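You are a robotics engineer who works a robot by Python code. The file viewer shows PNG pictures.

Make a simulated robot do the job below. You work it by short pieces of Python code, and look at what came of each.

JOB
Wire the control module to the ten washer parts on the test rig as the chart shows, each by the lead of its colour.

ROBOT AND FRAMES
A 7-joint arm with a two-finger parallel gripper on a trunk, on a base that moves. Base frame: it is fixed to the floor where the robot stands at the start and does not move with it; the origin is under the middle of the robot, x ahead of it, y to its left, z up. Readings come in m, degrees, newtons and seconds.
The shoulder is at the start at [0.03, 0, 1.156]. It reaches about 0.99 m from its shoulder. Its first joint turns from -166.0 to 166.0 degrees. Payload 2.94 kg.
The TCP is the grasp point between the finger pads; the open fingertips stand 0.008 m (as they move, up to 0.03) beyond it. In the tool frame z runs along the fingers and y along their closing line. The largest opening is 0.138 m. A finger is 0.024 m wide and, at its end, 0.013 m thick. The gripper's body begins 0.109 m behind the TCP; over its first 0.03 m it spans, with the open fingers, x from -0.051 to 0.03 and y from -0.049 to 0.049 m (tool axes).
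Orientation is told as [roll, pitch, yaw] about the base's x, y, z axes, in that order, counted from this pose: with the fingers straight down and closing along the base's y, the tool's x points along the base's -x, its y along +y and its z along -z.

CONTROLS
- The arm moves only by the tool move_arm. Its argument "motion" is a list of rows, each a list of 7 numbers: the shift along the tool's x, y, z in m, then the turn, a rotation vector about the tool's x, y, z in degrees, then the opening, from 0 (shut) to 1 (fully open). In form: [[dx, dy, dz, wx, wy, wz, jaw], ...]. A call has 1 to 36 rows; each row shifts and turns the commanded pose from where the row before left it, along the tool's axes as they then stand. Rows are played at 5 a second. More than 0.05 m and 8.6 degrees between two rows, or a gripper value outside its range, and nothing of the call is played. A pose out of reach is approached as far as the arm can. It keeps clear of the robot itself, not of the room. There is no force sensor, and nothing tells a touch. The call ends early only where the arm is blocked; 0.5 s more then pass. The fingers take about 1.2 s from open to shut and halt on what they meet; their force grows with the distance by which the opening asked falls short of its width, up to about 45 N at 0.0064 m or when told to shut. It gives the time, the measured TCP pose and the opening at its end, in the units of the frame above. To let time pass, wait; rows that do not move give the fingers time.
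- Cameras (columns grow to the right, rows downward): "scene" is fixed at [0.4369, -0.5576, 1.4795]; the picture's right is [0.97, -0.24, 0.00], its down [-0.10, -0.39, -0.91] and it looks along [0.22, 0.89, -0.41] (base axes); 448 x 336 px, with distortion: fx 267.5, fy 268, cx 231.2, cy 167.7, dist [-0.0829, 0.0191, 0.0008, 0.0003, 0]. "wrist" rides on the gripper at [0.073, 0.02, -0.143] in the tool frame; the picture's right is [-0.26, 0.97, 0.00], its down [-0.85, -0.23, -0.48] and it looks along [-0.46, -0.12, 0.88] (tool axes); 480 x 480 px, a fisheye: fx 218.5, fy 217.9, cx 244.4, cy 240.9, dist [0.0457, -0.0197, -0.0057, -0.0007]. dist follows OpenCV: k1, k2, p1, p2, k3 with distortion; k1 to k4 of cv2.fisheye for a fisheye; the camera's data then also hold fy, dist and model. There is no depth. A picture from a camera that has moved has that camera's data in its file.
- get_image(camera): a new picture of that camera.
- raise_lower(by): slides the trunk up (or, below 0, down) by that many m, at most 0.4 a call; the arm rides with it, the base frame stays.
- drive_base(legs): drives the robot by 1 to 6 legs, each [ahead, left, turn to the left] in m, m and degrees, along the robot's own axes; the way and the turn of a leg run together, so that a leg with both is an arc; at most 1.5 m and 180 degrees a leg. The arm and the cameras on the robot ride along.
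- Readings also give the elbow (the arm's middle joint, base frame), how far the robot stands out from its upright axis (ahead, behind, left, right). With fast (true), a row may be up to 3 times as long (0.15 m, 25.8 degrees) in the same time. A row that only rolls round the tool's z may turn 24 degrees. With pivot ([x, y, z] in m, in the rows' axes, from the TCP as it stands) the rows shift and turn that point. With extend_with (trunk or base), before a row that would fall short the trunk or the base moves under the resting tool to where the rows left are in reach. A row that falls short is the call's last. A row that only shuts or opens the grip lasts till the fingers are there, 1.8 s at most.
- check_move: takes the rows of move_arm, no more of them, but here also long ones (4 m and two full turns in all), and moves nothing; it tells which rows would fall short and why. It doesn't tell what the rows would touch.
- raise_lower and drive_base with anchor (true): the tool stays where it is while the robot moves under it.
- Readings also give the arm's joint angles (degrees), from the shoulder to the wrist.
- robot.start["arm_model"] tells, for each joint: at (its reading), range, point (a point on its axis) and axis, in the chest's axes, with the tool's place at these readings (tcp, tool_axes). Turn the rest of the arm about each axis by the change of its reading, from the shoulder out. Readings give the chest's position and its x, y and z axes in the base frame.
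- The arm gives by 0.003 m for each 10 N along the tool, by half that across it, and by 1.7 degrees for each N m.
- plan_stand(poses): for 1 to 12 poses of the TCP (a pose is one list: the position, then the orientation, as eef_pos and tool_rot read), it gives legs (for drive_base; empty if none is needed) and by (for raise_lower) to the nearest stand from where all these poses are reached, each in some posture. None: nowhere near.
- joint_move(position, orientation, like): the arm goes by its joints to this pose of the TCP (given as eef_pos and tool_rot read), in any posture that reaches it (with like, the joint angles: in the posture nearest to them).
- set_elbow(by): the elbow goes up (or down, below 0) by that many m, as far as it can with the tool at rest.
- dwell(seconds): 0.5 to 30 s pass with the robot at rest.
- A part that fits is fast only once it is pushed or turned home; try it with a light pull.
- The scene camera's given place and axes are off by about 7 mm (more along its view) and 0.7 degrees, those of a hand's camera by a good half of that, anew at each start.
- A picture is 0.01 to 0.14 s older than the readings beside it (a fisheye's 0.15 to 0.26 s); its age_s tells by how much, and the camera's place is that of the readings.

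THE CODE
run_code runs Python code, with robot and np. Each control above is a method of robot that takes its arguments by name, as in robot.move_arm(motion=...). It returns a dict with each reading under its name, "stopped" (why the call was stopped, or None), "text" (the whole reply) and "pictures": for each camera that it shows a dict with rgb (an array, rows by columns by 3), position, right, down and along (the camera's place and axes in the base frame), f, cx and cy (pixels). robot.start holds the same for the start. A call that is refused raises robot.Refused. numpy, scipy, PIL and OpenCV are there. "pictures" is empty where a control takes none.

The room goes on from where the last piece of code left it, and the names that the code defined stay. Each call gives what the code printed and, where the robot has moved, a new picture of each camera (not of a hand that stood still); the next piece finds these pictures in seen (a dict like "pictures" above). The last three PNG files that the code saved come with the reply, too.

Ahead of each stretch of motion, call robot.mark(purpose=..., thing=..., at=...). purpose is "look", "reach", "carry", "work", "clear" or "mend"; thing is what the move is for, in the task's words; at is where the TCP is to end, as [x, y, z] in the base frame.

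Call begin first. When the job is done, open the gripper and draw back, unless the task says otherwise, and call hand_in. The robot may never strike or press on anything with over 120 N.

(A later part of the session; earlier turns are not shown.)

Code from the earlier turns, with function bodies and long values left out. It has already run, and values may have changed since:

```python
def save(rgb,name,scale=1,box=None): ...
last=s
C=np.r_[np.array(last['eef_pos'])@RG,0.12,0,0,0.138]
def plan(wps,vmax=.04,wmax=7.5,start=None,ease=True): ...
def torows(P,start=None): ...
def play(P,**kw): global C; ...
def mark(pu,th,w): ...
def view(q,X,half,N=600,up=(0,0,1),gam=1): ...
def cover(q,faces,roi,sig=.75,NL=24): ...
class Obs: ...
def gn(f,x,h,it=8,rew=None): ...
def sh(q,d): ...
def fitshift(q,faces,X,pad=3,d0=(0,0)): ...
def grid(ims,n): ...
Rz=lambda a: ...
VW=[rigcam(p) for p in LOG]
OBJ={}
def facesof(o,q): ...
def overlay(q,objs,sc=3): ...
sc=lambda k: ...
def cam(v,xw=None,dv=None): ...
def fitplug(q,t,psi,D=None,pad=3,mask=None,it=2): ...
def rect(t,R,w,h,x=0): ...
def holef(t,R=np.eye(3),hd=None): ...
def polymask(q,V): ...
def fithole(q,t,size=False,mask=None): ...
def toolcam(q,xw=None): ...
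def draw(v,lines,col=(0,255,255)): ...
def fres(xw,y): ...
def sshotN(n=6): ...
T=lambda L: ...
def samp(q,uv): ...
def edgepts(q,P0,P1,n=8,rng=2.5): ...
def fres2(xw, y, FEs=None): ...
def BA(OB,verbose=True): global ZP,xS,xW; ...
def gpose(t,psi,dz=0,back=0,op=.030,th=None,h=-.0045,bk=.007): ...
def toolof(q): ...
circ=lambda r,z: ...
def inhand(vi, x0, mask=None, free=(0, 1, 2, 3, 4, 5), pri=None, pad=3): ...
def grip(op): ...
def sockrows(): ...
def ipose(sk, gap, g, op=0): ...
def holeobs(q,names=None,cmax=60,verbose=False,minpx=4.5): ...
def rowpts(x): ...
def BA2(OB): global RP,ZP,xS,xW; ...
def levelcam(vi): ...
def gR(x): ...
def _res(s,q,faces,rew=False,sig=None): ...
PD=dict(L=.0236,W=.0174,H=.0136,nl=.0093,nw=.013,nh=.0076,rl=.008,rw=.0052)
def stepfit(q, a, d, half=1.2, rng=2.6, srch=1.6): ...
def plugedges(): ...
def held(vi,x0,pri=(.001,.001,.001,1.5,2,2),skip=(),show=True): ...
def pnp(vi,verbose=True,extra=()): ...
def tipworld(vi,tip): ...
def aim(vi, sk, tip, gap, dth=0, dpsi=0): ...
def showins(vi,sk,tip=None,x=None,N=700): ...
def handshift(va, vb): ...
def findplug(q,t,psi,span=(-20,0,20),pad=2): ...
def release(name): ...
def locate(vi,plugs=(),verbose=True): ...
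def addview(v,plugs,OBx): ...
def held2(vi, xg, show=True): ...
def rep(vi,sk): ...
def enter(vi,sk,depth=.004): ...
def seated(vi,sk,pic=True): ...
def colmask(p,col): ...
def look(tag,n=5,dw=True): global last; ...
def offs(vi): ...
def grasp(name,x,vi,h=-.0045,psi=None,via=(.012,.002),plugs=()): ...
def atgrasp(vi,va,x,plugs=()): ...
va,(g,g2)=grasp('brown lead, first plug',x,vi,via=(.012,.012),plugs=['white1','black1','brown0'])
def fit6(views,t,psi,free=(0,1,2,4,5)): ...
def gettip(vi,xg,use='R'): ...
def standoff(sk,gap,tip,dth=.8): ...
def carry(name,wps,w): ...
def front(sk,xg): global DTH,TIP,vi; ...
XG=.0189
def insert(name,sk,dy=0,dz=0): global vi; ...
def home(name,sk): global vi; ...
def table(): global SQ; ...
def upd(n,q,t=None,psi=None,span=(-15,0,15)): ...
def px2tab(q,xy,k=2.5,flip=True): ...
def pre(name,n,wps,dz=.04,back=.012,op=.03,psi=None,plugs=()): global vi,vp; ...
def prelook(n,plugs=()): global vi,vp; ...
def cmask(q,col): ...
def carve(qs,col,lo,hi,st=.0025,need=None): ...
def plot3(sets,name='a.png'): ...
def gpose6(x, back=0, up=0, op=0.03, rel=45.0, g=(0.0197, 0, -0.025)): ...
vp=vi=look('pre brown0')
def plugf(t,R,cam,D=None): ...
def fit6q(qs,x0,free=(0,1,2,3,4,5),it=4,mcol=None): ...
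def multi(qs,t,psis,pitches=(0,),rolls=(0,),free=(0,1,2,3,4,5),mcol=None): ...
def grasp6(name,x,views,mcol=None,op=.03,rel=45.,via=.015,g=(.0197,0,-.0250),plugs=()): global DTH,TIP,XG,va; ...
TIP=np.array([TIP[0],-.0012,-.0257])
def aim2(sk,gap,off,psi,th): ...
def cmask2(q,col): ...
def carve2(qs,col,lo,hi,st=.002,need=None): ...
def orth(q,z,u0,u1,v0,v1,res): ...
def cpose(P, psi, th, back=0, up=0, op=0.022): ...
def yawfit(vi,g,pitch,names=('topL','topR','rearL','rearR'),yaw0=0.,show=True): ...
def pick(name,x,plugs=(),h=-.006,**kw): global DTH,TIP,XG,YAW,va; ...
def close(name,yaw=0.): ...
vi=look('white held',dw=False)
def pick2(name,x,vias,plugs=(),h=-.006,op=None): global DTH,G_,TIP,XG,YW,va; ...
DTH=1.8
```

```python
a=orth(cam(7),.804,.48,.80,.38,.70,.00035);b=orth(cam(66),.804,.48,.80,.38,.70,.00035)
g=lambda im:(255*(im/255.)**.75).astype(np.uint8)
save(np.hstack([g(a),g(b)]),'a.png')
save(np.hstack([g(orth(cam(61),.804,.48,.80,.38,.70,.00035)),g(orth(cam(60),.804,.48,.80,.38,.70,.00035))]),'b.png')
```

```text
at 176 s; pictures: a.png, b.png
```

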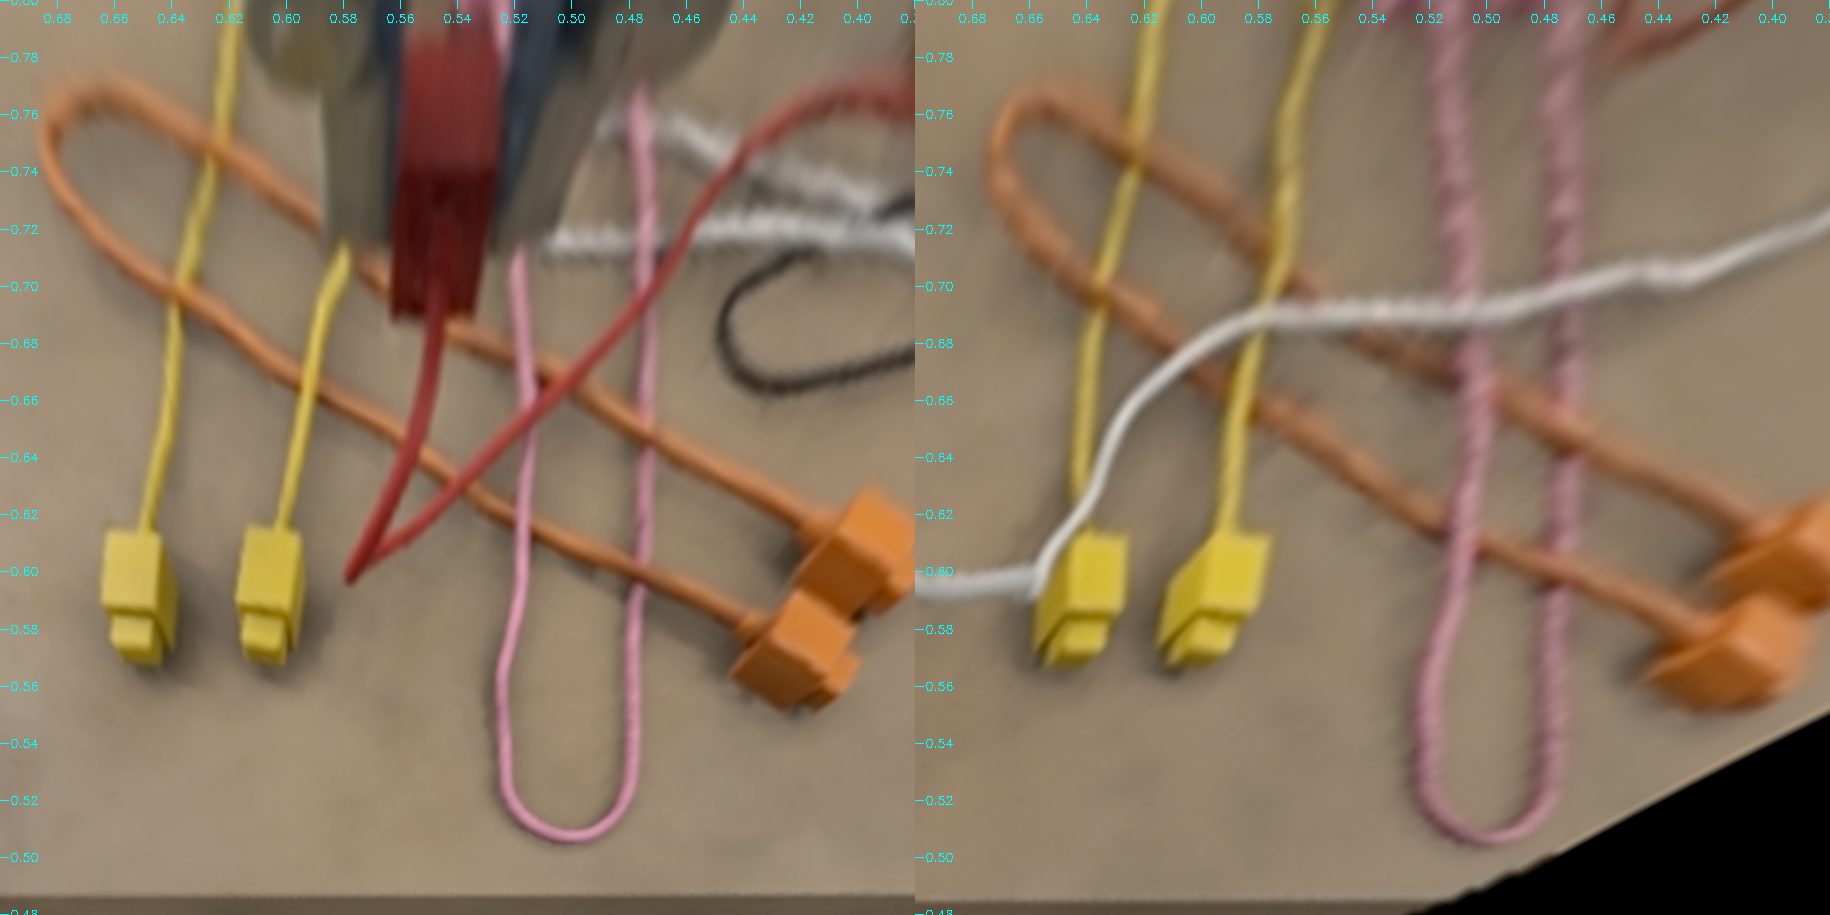

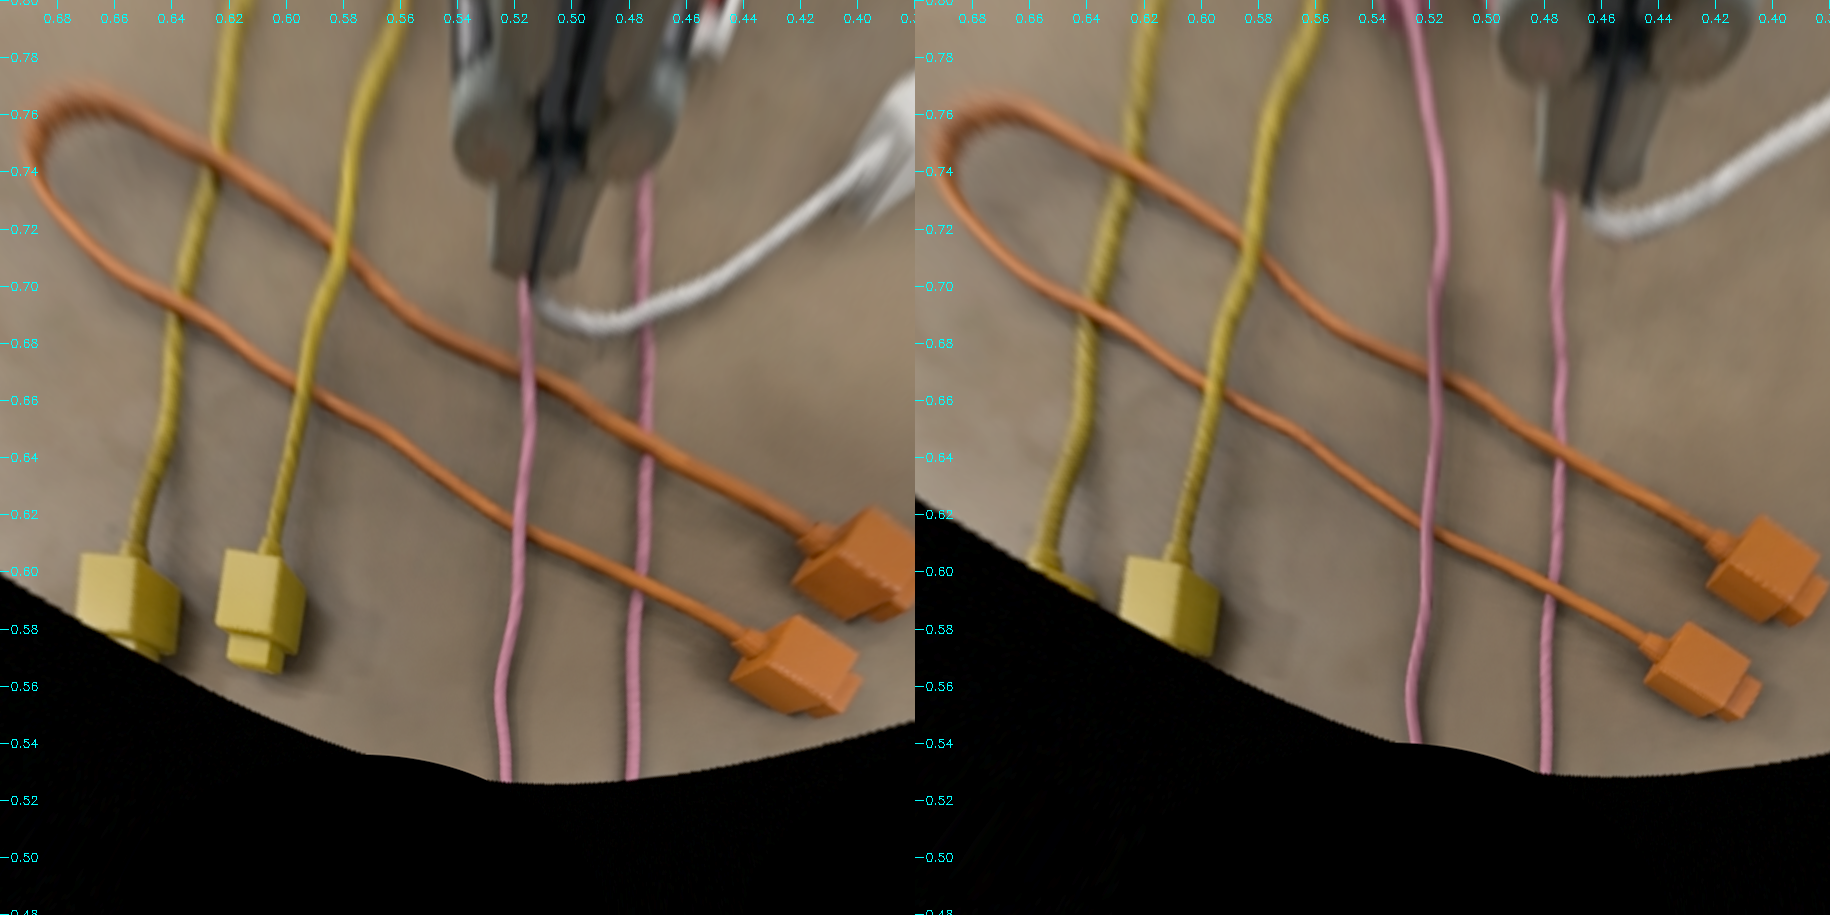

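```python
o=OBJ['orange1'];print(o['t'],o['psi'])
a0=C+[-.04,0,.035,0,0,0,0];a0[6]=.03
w=gpose(o['t'],o['psi'],.04,.012);wps=[a0,[.70,.53,1.06,-25,45,0,.03],[.625,.465,.96,-85,45,0,.03]]
P=plan(wps+[w]);print(len(P));print(robot.check_move(motion=torows(np.vstack([P,plan([gpose(o['t'],w[3])],start=w)])))['text'])
```

```text
[0.5977 0.4075 0.8088] -122.91389083037198
20
every row is in reach
at 176 s; pictures: scene, wrist
```

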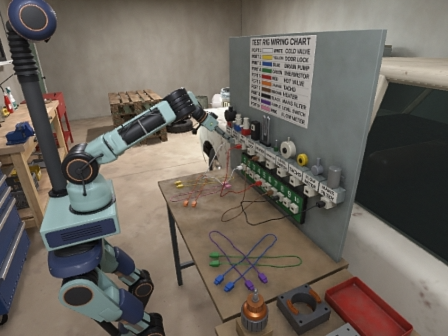

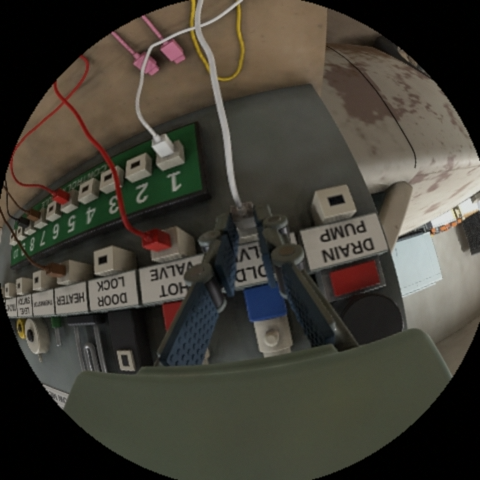

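```python
a=release('white lead')
x=pre('orange lead','orange1',[a,[.70,.53,1.06,-25,45,0,.03],[.625,.465,.96,-85,45,0,.03]],plugs=['orange0','purple0','green0'])
```

```text
t 177.3 stop None rig [0.8472 0.5641 1.0497] rot [-0.3, -46.7, 11.9] op 0.0296 q [7.0, 63.7, 73.2, 88.7, -111.1, 68.8, 89.8]
   err mm,deg [ 1.3  0.6 -0.5] [-0.21  0.1   0.28]
t 181.8 stop None rig [0.6177 0.4356 0.8721] rot [-0.1, -45.3, -111.2] op 0.0296 q [-26.7, 67.0, 12.8, 65.1, -26.1, 93.6, 168.5]
   err mm,deg [ 2.7  1.5 -1.9] [-0.21  0.22  0.24]
loc ['orange0', 'purple0', 'green0'] [[-0.0, 0.2], [-0.1, -0.0], [0.2, 0.0]] off [ 2.02  2.43 -1.76] [-0.16  0.29  0.27]
orange1 [   0.5985    0.4079 -123.015 ] 45 [0.0001 0.0001 0.1933]
  6dof [   0.5987    0.4082    0.8088    0.0978    0.9572 -123.0297] 44
at 182 s; pictures: scene, wrist, a.png, b.png
```

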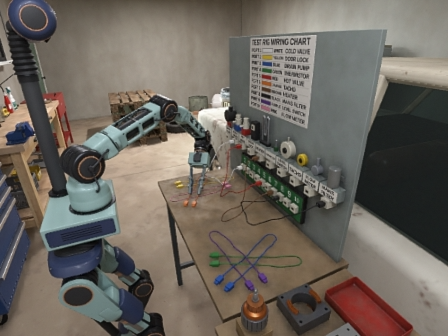

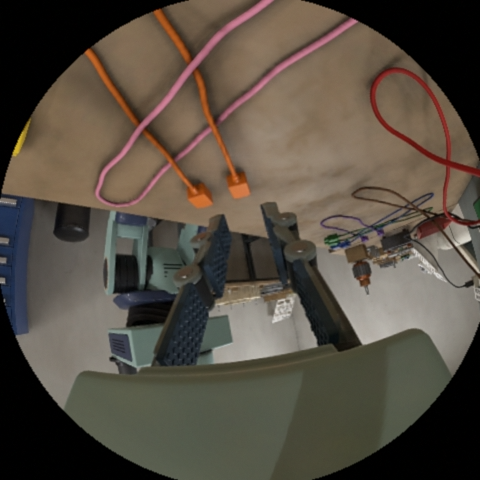

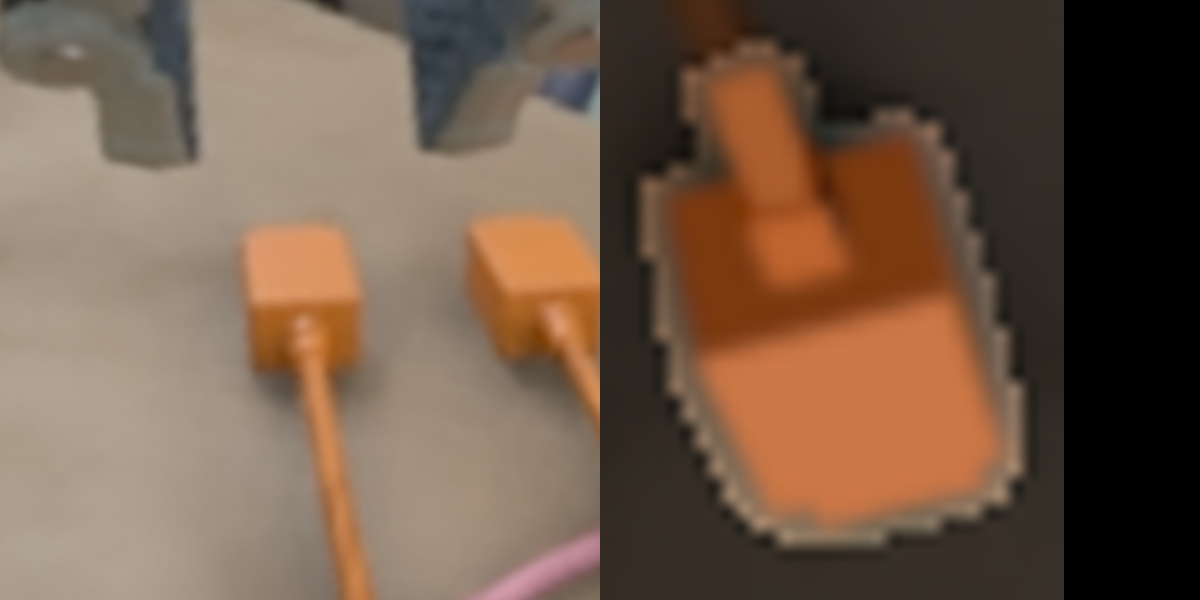

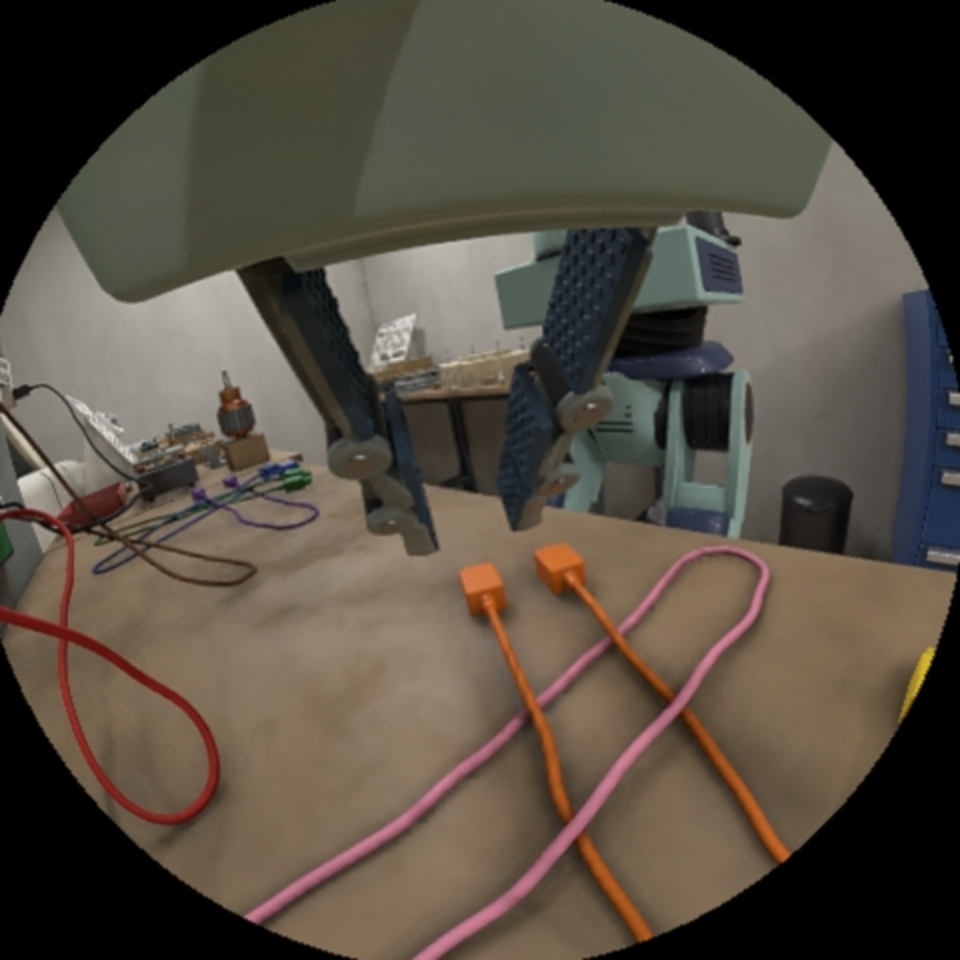

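```python
pick2('orange lead',x,[(.002,0,.012)],plugs=['purple0','green0'])
```

```text
t 183.4 stop None rig [0.6093 0.4241 0.8355] rot [-0.2, -45.2, -111.7] op 0.0295 q [-30.4, 69.1, 4.4, 67.2, -20.3, 87.4, 165.8]
   err mm,deg [2.1 2.1 1.2] [-0.09  0.23 -0.23]
loc ['purple0', 'green0'] [[-1.1, -0.2], [1.0, 0.1]] off [0.56 1.81 0.34] [ 0.03  0.2  -0.16]
in jaws: on bench [ 20.4  -0.2 -25.8] from pre [ 18.4   1.  -25.8] tri [ 10.1   1.5 -21. ] yaw 1.1 c 55
rearTop 0.10 (snr 29) bottom -1.40 (2) front/nose -0.40 (19) frontR -0.35 (19); nose-front 0.48
   pitch 1.1 tip [ 40.48   0.7  -25.93]
   y -0.24 yaw 0.2 sd 0.8 [('topL', 0.6), ('topL', 0.2), ('topL', 0.2), ('topL', -0.1), ('topR', 0.2), ('topR', -0.0), ('topR', -0.2), ('topR', -0.4), ('rearL', -0.5), ('rearL', -1.0), ('rearL', -1.0), ('rearR', 0.2), ('rearR', 0.2), ('rearR', 0.4)]
at 184 s; pictures: scene, wrist, a.png, b.png
```

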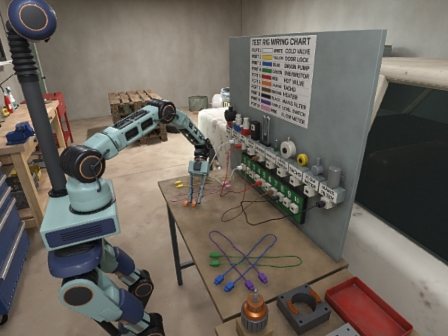

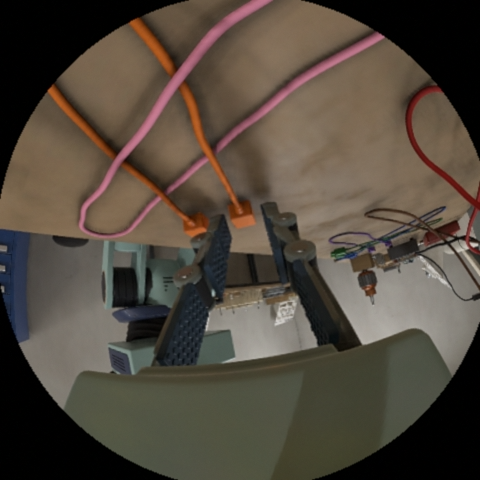

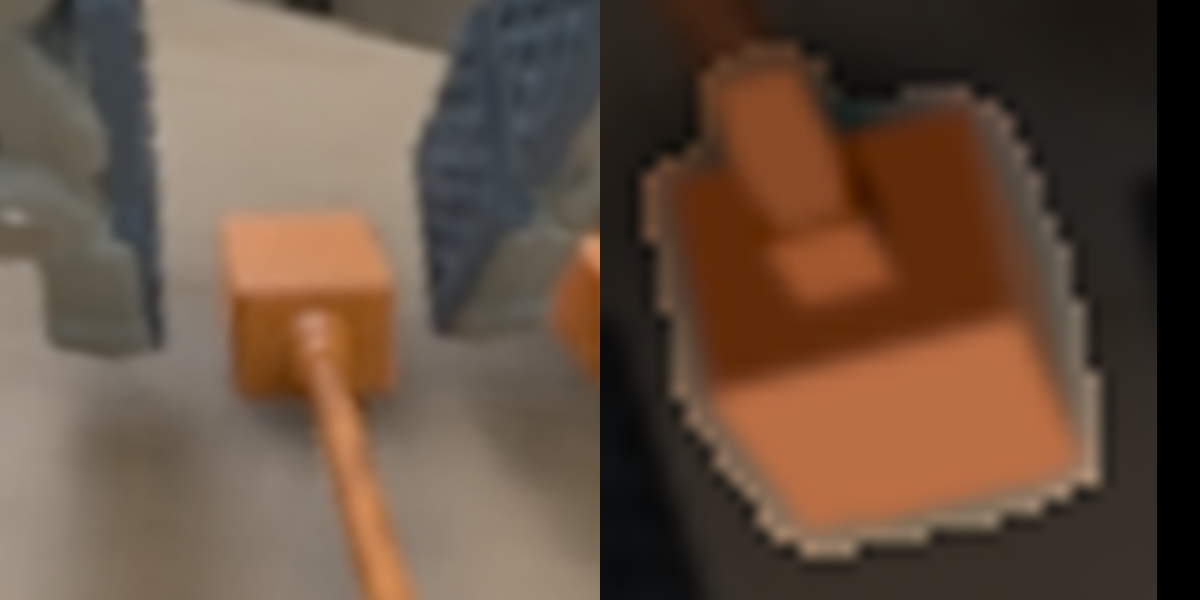

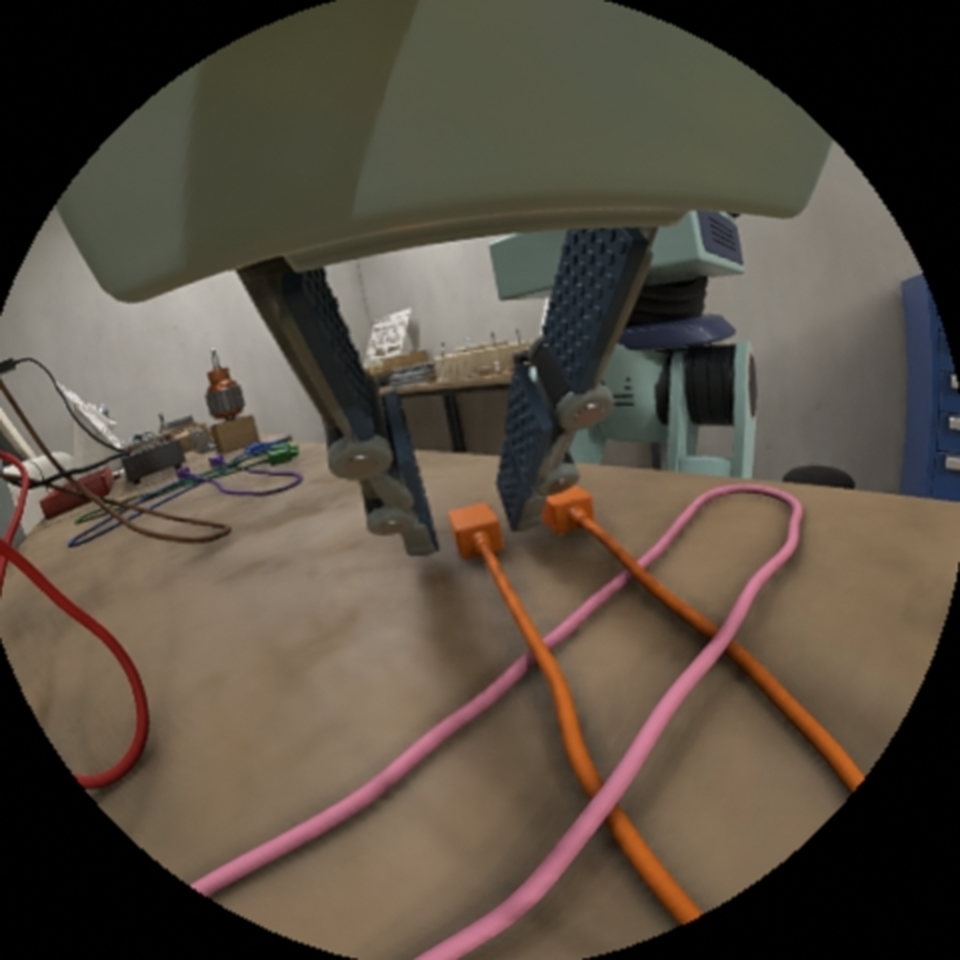

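```python
im=table()
sets=[]
for col,c in(('red',(220,0,0)),('brown',(110,60,20)),('black',(0,0,0))):
    G=carve2([cam(76),cam(va),cam(vp),SQ],col,(.66,.05,.80),(.87,.52,1.04),.002,need=3);sets.append((G,c));print(col,len(G))
plot3(sets,'c.png')
save(np.hstack([view(cam(76),[.82,.25,.9],.16,700,gam=.7)['rgb'],view(SQ,[.82,.25,.9],.16,700,gam=.7)['rgb']]),'a.png')
```

```text
red 839
brown 786
black 165
at 184 s; pictures: c.png, a.png
```

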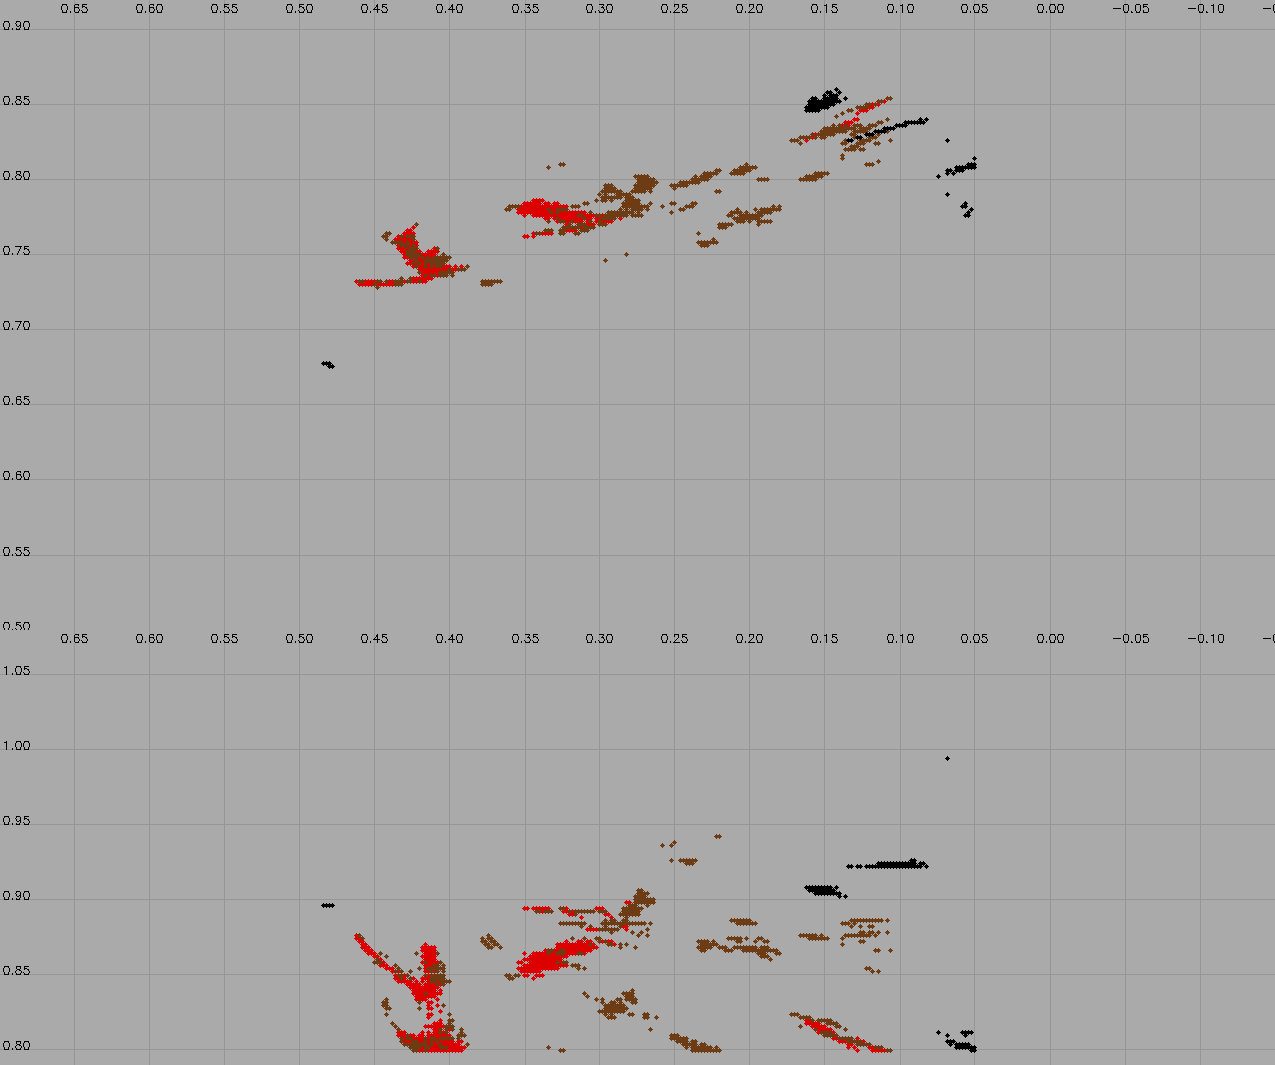

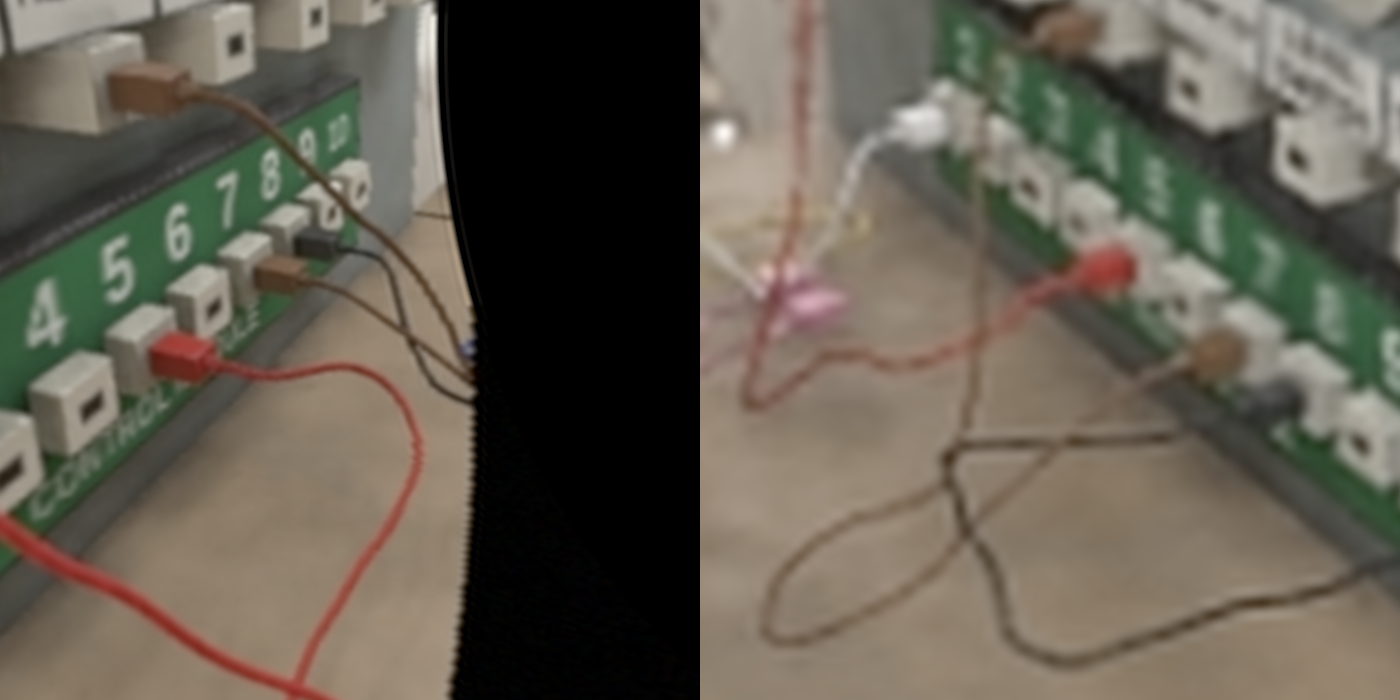

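```python
def close2(name,dz=0,yaw=0.,dl=0,df=0):
    global TIP,XG
    mark('reach',name,C);w=C.copy();w[2]+=dz;w[3]+=yaw;w[:3]+=.0197*(Rz(C[3])[:,0]-Rz(w[3])[:,0])+Rz(C[3])@[df,dl,0];w2=w.copy();w2[6]=0;w[6]=C[6]-.004
    play([w,w2]) ;TIP=TIP-[df,0,dz];XG-=df
    print('opening',last['opening'])
close2('orange lead',dz=-.0015,yaw=.6)
if last['opening']>.0195: robot.dwell(seconds=.5)
w=standoff('P6',.009,TIP,DTH+1)
r=carry('orange lead',[[.598,.385,.855,-118,45,0,0],[.61,.28,.90,-80,45,0,0],[.69,.19,.955,-25,45,0,0],[.785,.19,.962,0,46,0,0]],w)
front('P6',XG)
save(VW[vi]['rgb'][::-1,::-1],'b.png',2);save(table(),'c.png')
```

```text
t 184.8 stop None rig [0.609  0.423  0.8335] rot [-0.2, -45.3, -110.8] op 0.0181 q [-30.6, 69.3, 4.4, 67.3, -20.7, 87.1, 165.5]
   err mm,deg [2.  0.8 0.7] [-0.18  0.28  0.07]
opening 0.0181
t 190.1 stop None rig [0.8413 0.2491 0.9303] rot [-0.2, -47.3, 11.7] op 0.0181 q [26.5, 44.6, 32.2, 113.7, -148.3, 25.9, 133.0]
   err mm,deg [1.2 2.3 0.4] [-0.14 -0.21  0.15]
pnp ['P2', 'P3', 'P4', 'P9', 'P10', 'door', 'tacho'] rms 0.03 off [1.76 1.69 0.44] [-0.1  -0.25 -0.01]
rearTop 2.05 (snr 13) bottom 2.50 (8) front/nose 3.65 (44) frontR 3.65 (13); nose-front 0.48
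   pitch -3.9 tip [ 40.48   0.7  -21.12]
   TIP [-8.27  1.35  4.23]
at 191 s; pictures: scene, wrist, a.png, b.png, c.png
```

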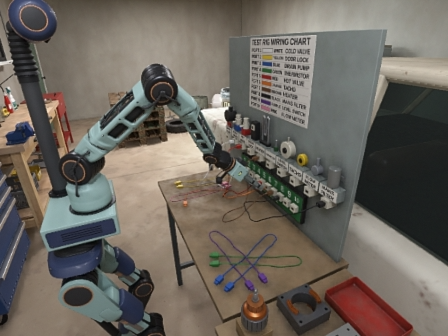

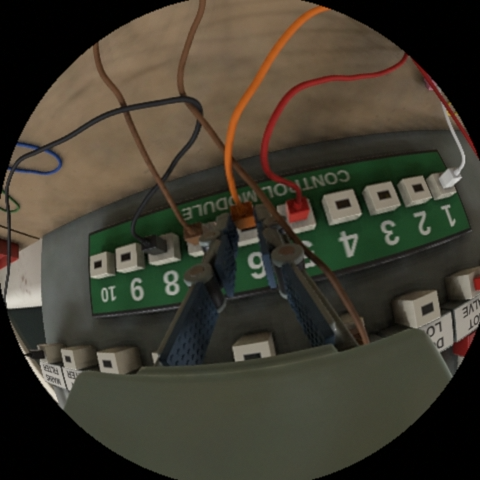

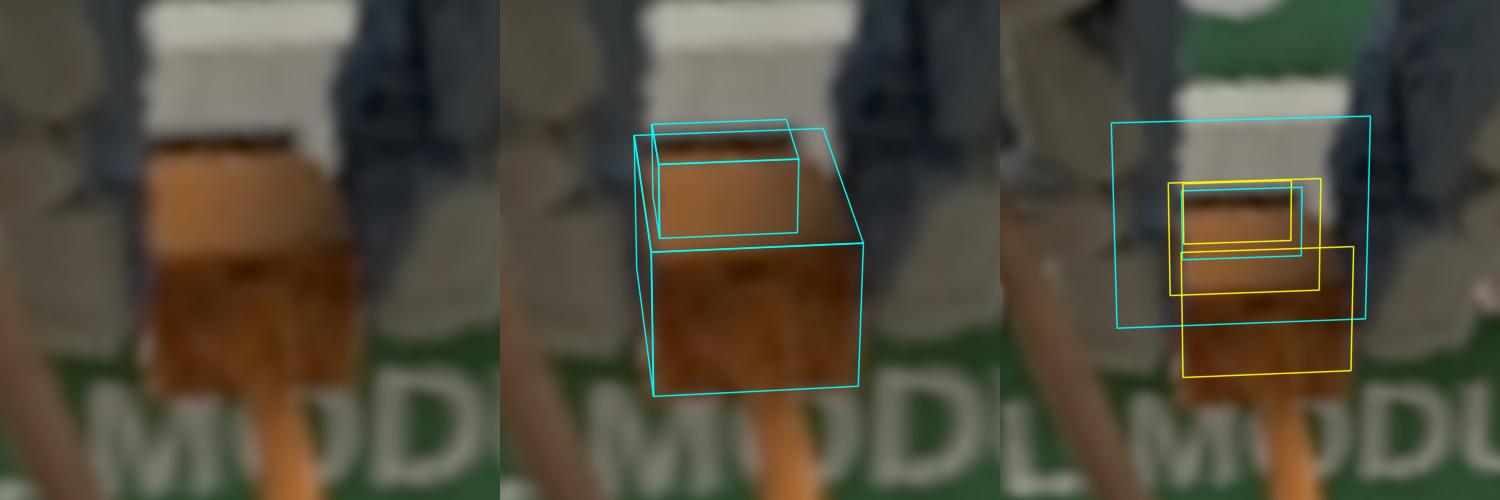

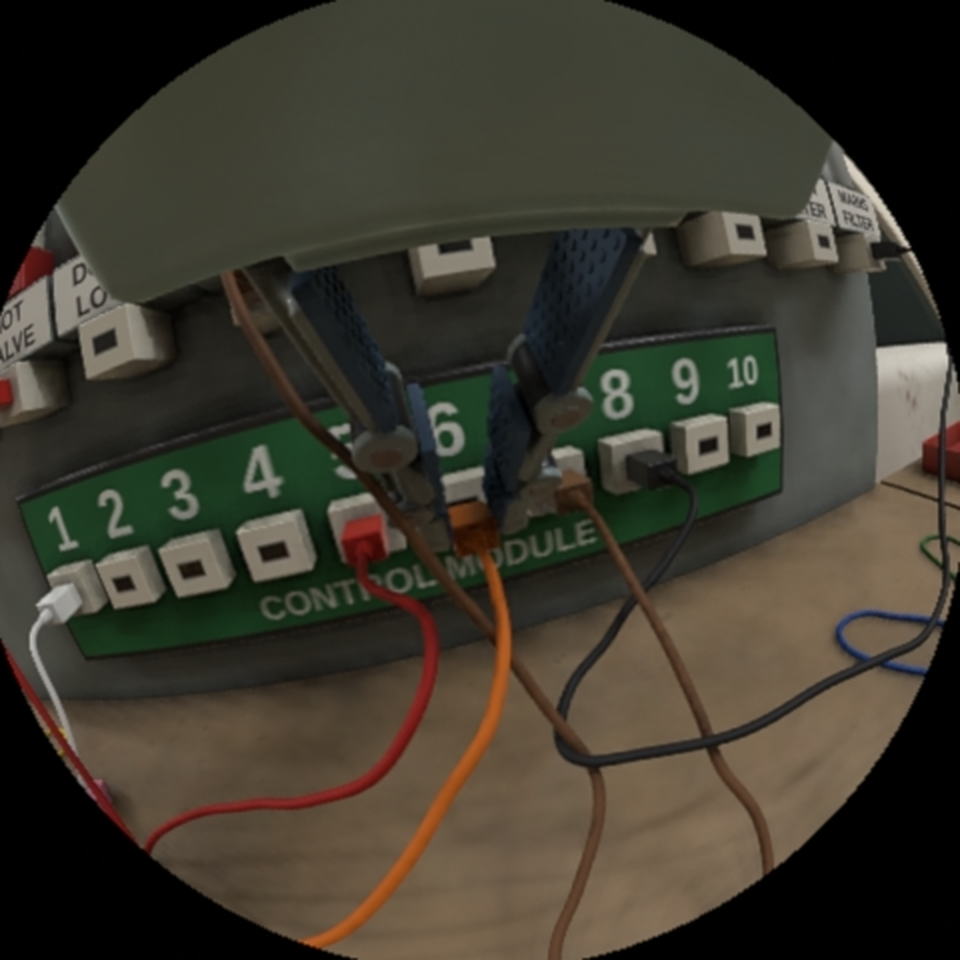

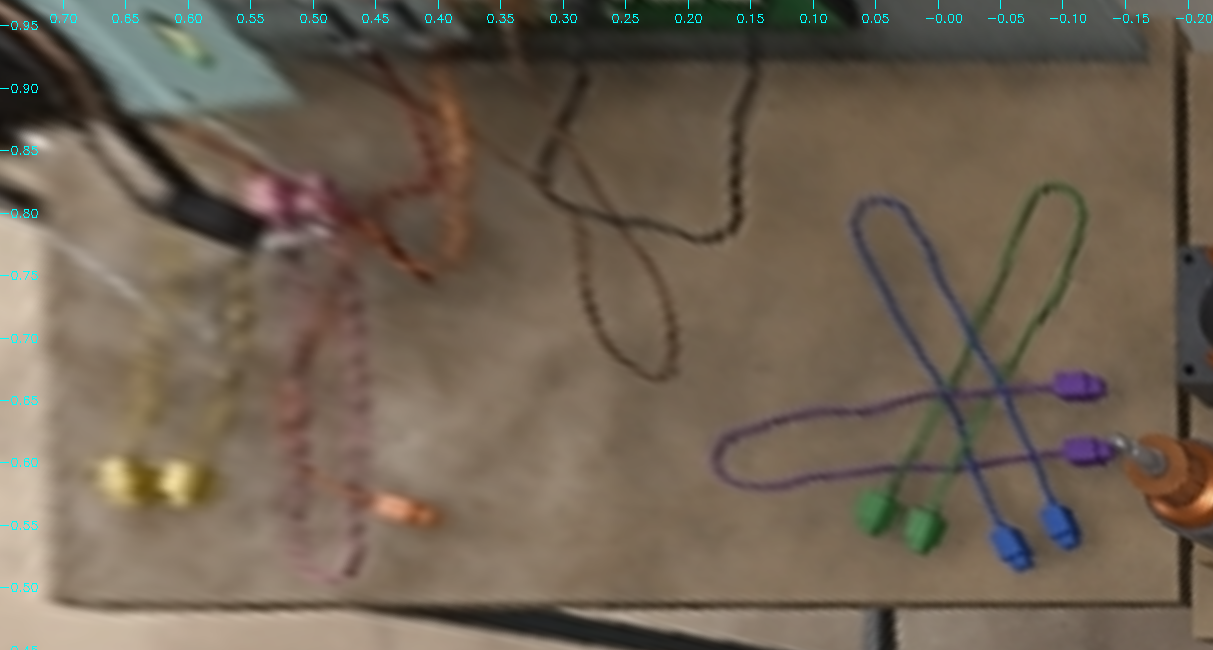

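```python
def zoomheld(vi,xx,half=.017,N=700,gam=.7,name='a.png'):
    lc=levelcam(vi);vv=view(lc,[.0195,0,-.0215],half,N,gam=gam);raw=vv['rgb'].copy()
    im=draw(vv,[f[0] for f in plugf(xx[:3],gR(xx),lc['position']) if f[1]<7]);return np.hstack([raw,im])
def heldx(xg,rt,f,y=.0007,yaw=0):
    d=np.degrees((rt-f)/PD['L']);return np.r_[xg,y,-.0254+(rt+f)/2,0,d,yaw]
xx=heldx(XG,.00205,.0016);print(xx)
save(zoomheld(vi,xx,N=900),'a.png')
I=VW[vi]['f32'];save(np.clip(255*(I[195:240,222:268]/255)**.7,0,255)[::-1,::-1].repeat(18,0).repeat(18,1),'b.png')
```

```text
[ 0.0194  0.0007 -0.0236  0.      1.0925  0.    ]
at 191 s; pictures: a.png, b.png
```

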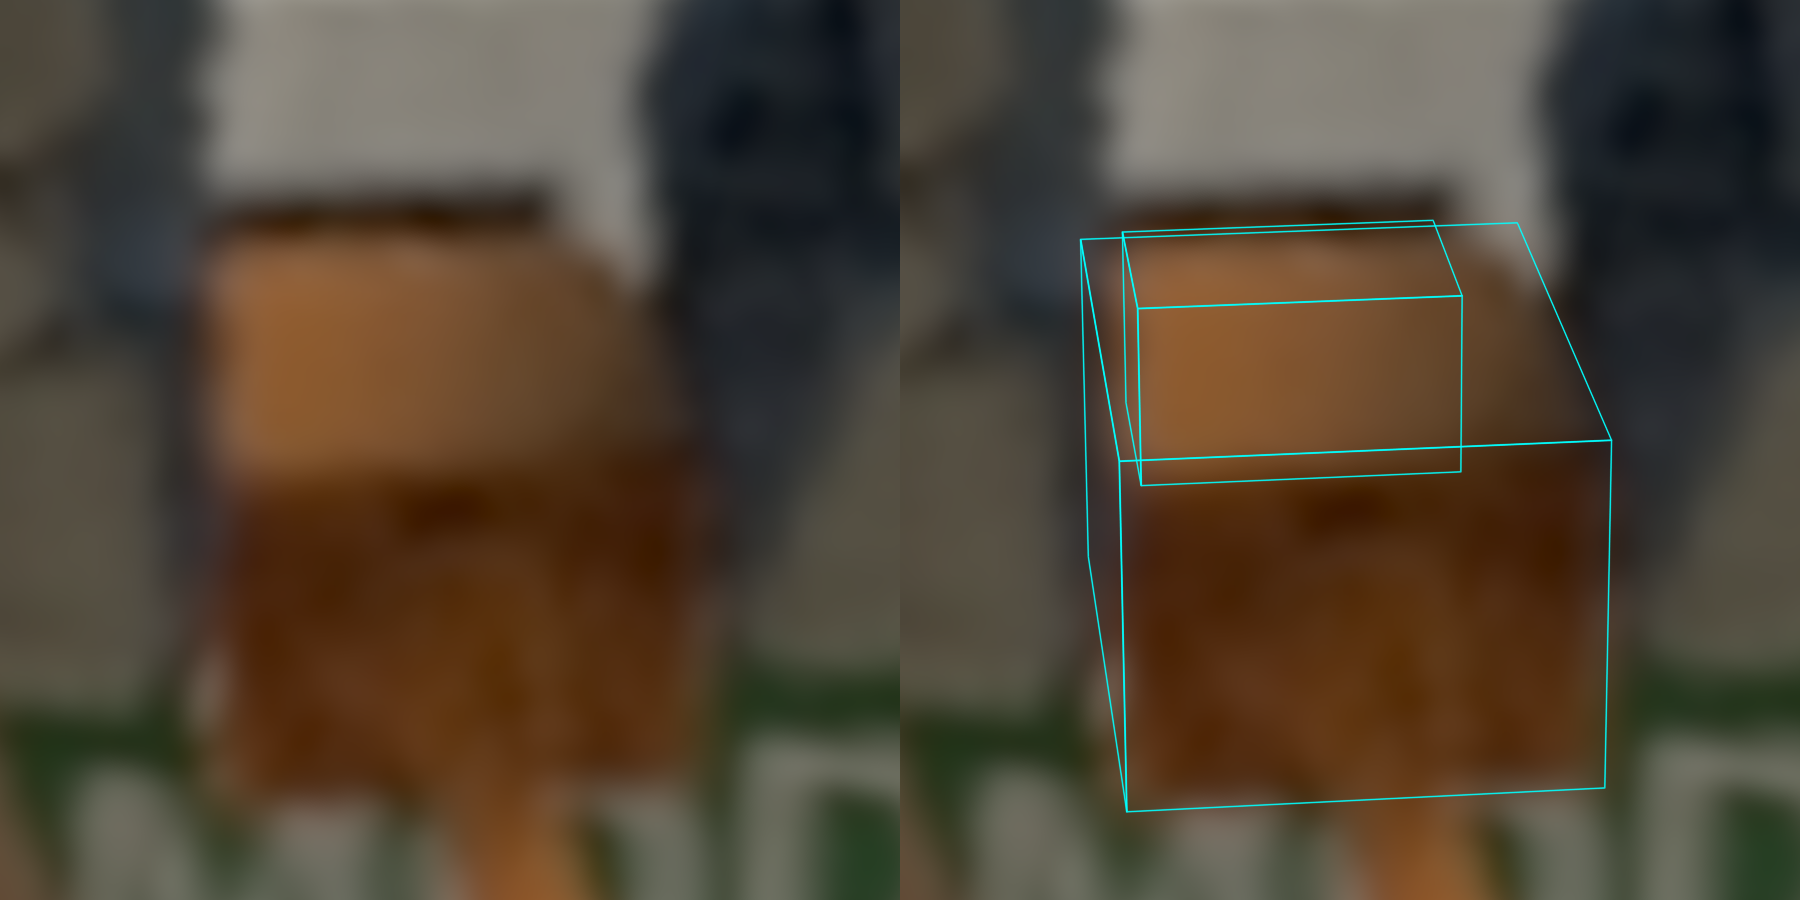

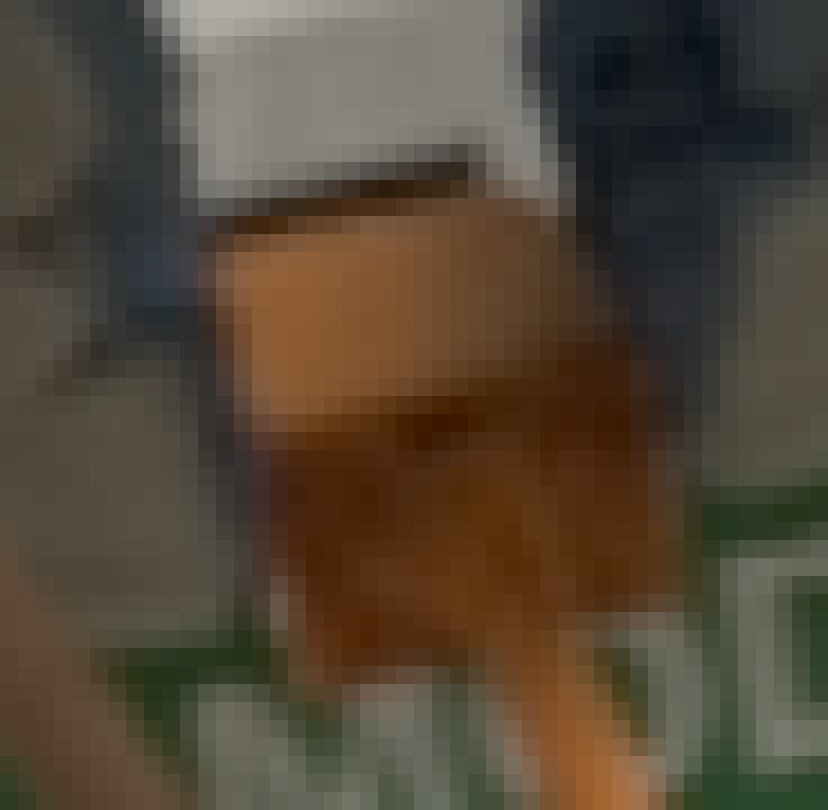

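```python
TIP=np.array([.0405,.0009,-.0242]);DTH=1.4;rep(vi,'P6')
ok=insert('orange lead','P6')
```

```text
TIP [-8.13  1.54  1.15]
t 191.9 stop None rig [0.8547 0.2475 0.93  ] rot [-0.2, -46.1, 11.7] op 0.0181 q [24.3, 44.9, 29.9, 110.3, -144.8, 22.4, 130.3]
   err mm,deg [-1.4  2.3  0.7] [-0.14  0.3   0.16]
pnp ['P2', 'P3', 'P4', 'P9', 'P10', 'door'] rms 0.04 off [-1.96  1.79  0.85] [-0.14  0.21  0.08]
   TIP [3.59 0.16 0.07]
t 193.2 stop None rig [0.8596 0.2474 0.9307] rot [0.0, -45.5, 11.8] op 0.0181 q [23.0, 45.1, 28.5, 108.5, -142.7, 20.5, 128.7]
   err mm,deg [-7.8  2.1  1.4] [-0.   0.9  0.4]
pnp ['P2', 'P3', 'P4', 'P9', 'P10', 'door'] rms 0.04 off [-7.57  1.66  1.17] [-0.07  0.76  0.26]
   TIP [9.   0.17 0.  ]
t 194.5 stop None rig [0.8591 0.2475 0.9302] rot [-0.3, -46.3, 11.9] op 0.0181 q [24.3, 45.3, 30.0, 109.6, -144.5, 22.4, 129.6]
   err mm,deg [2.5 2.2 0.9] [-0.21  0.1   0.28]
pnp ['P2', 'P3', 'P4', 'P9', 'P10', 'door'] rms 0.02 off [2.67 1.82 0.65] [-0.16 -0.17  0.16]
   TIP [8.85 0.23 0.14]
rearTop 2.05 (snr 16) bottom 1.55 (5) front/nose 1.30 (13) frontR 1.35 (16); nose-front 0.48
HOLDS
at 195 s; pictures: scene, wrist, a.png
```

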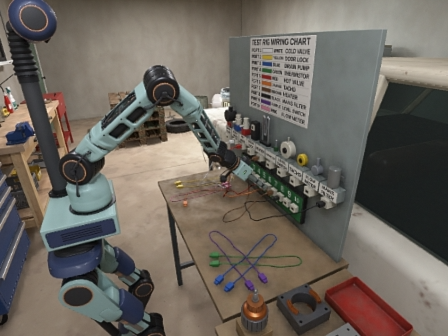

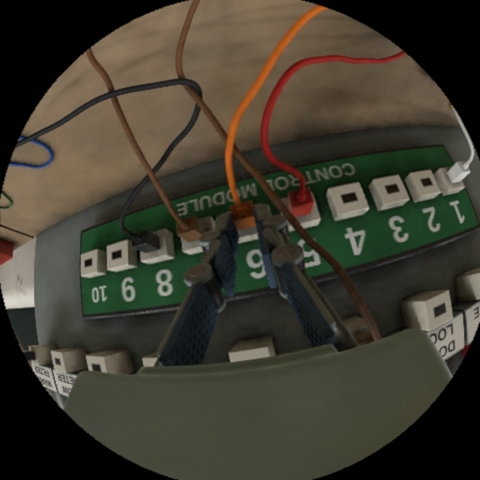

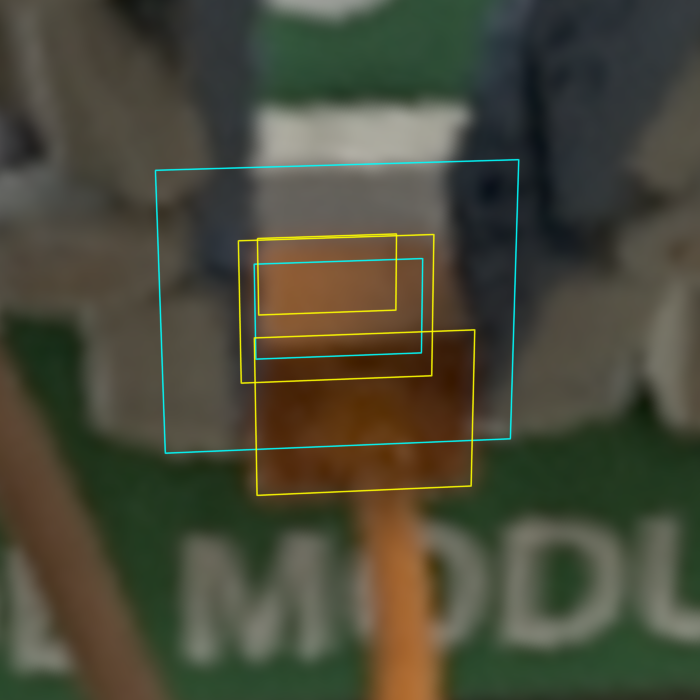

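```python
im=table();ob=upd('orange0',SQ,t=(.56,.428,ZP),psi=-105);save(ob.pic(400),'a.png')
def trypre(n,wps,psi=None,dz=.04,back=.012):
    o=OBJ[n];a0=C+[-.04,0,.035,0,0,0,0];a0[6]=.03
    w=gpose(o['t'],o['psi'] if psi is None else psi,dz,back);P=plan([a0]+list(wps)+[w]);P=np.vstack([P,plan([gpose(o['t'],w[3])],start=w)]);print(len(P))
    if len(P)>36: P=P[(len(P)+1)%2::2]
    print(robot.check_move(motion=torows(P))['text'])
wps=[[.73,.26,.985,-10,45,0,.03],[.62,.38,.95,-65,45,0,.03]];trypre('orange0',wps)
```

```text
orange0 [   0.5627    0.4272 -104.389 ] 15 [0.0003 0.0007 2.117 ]
20
every row is in reach
at 195 s; pictures: scene, wrist, a.png
```

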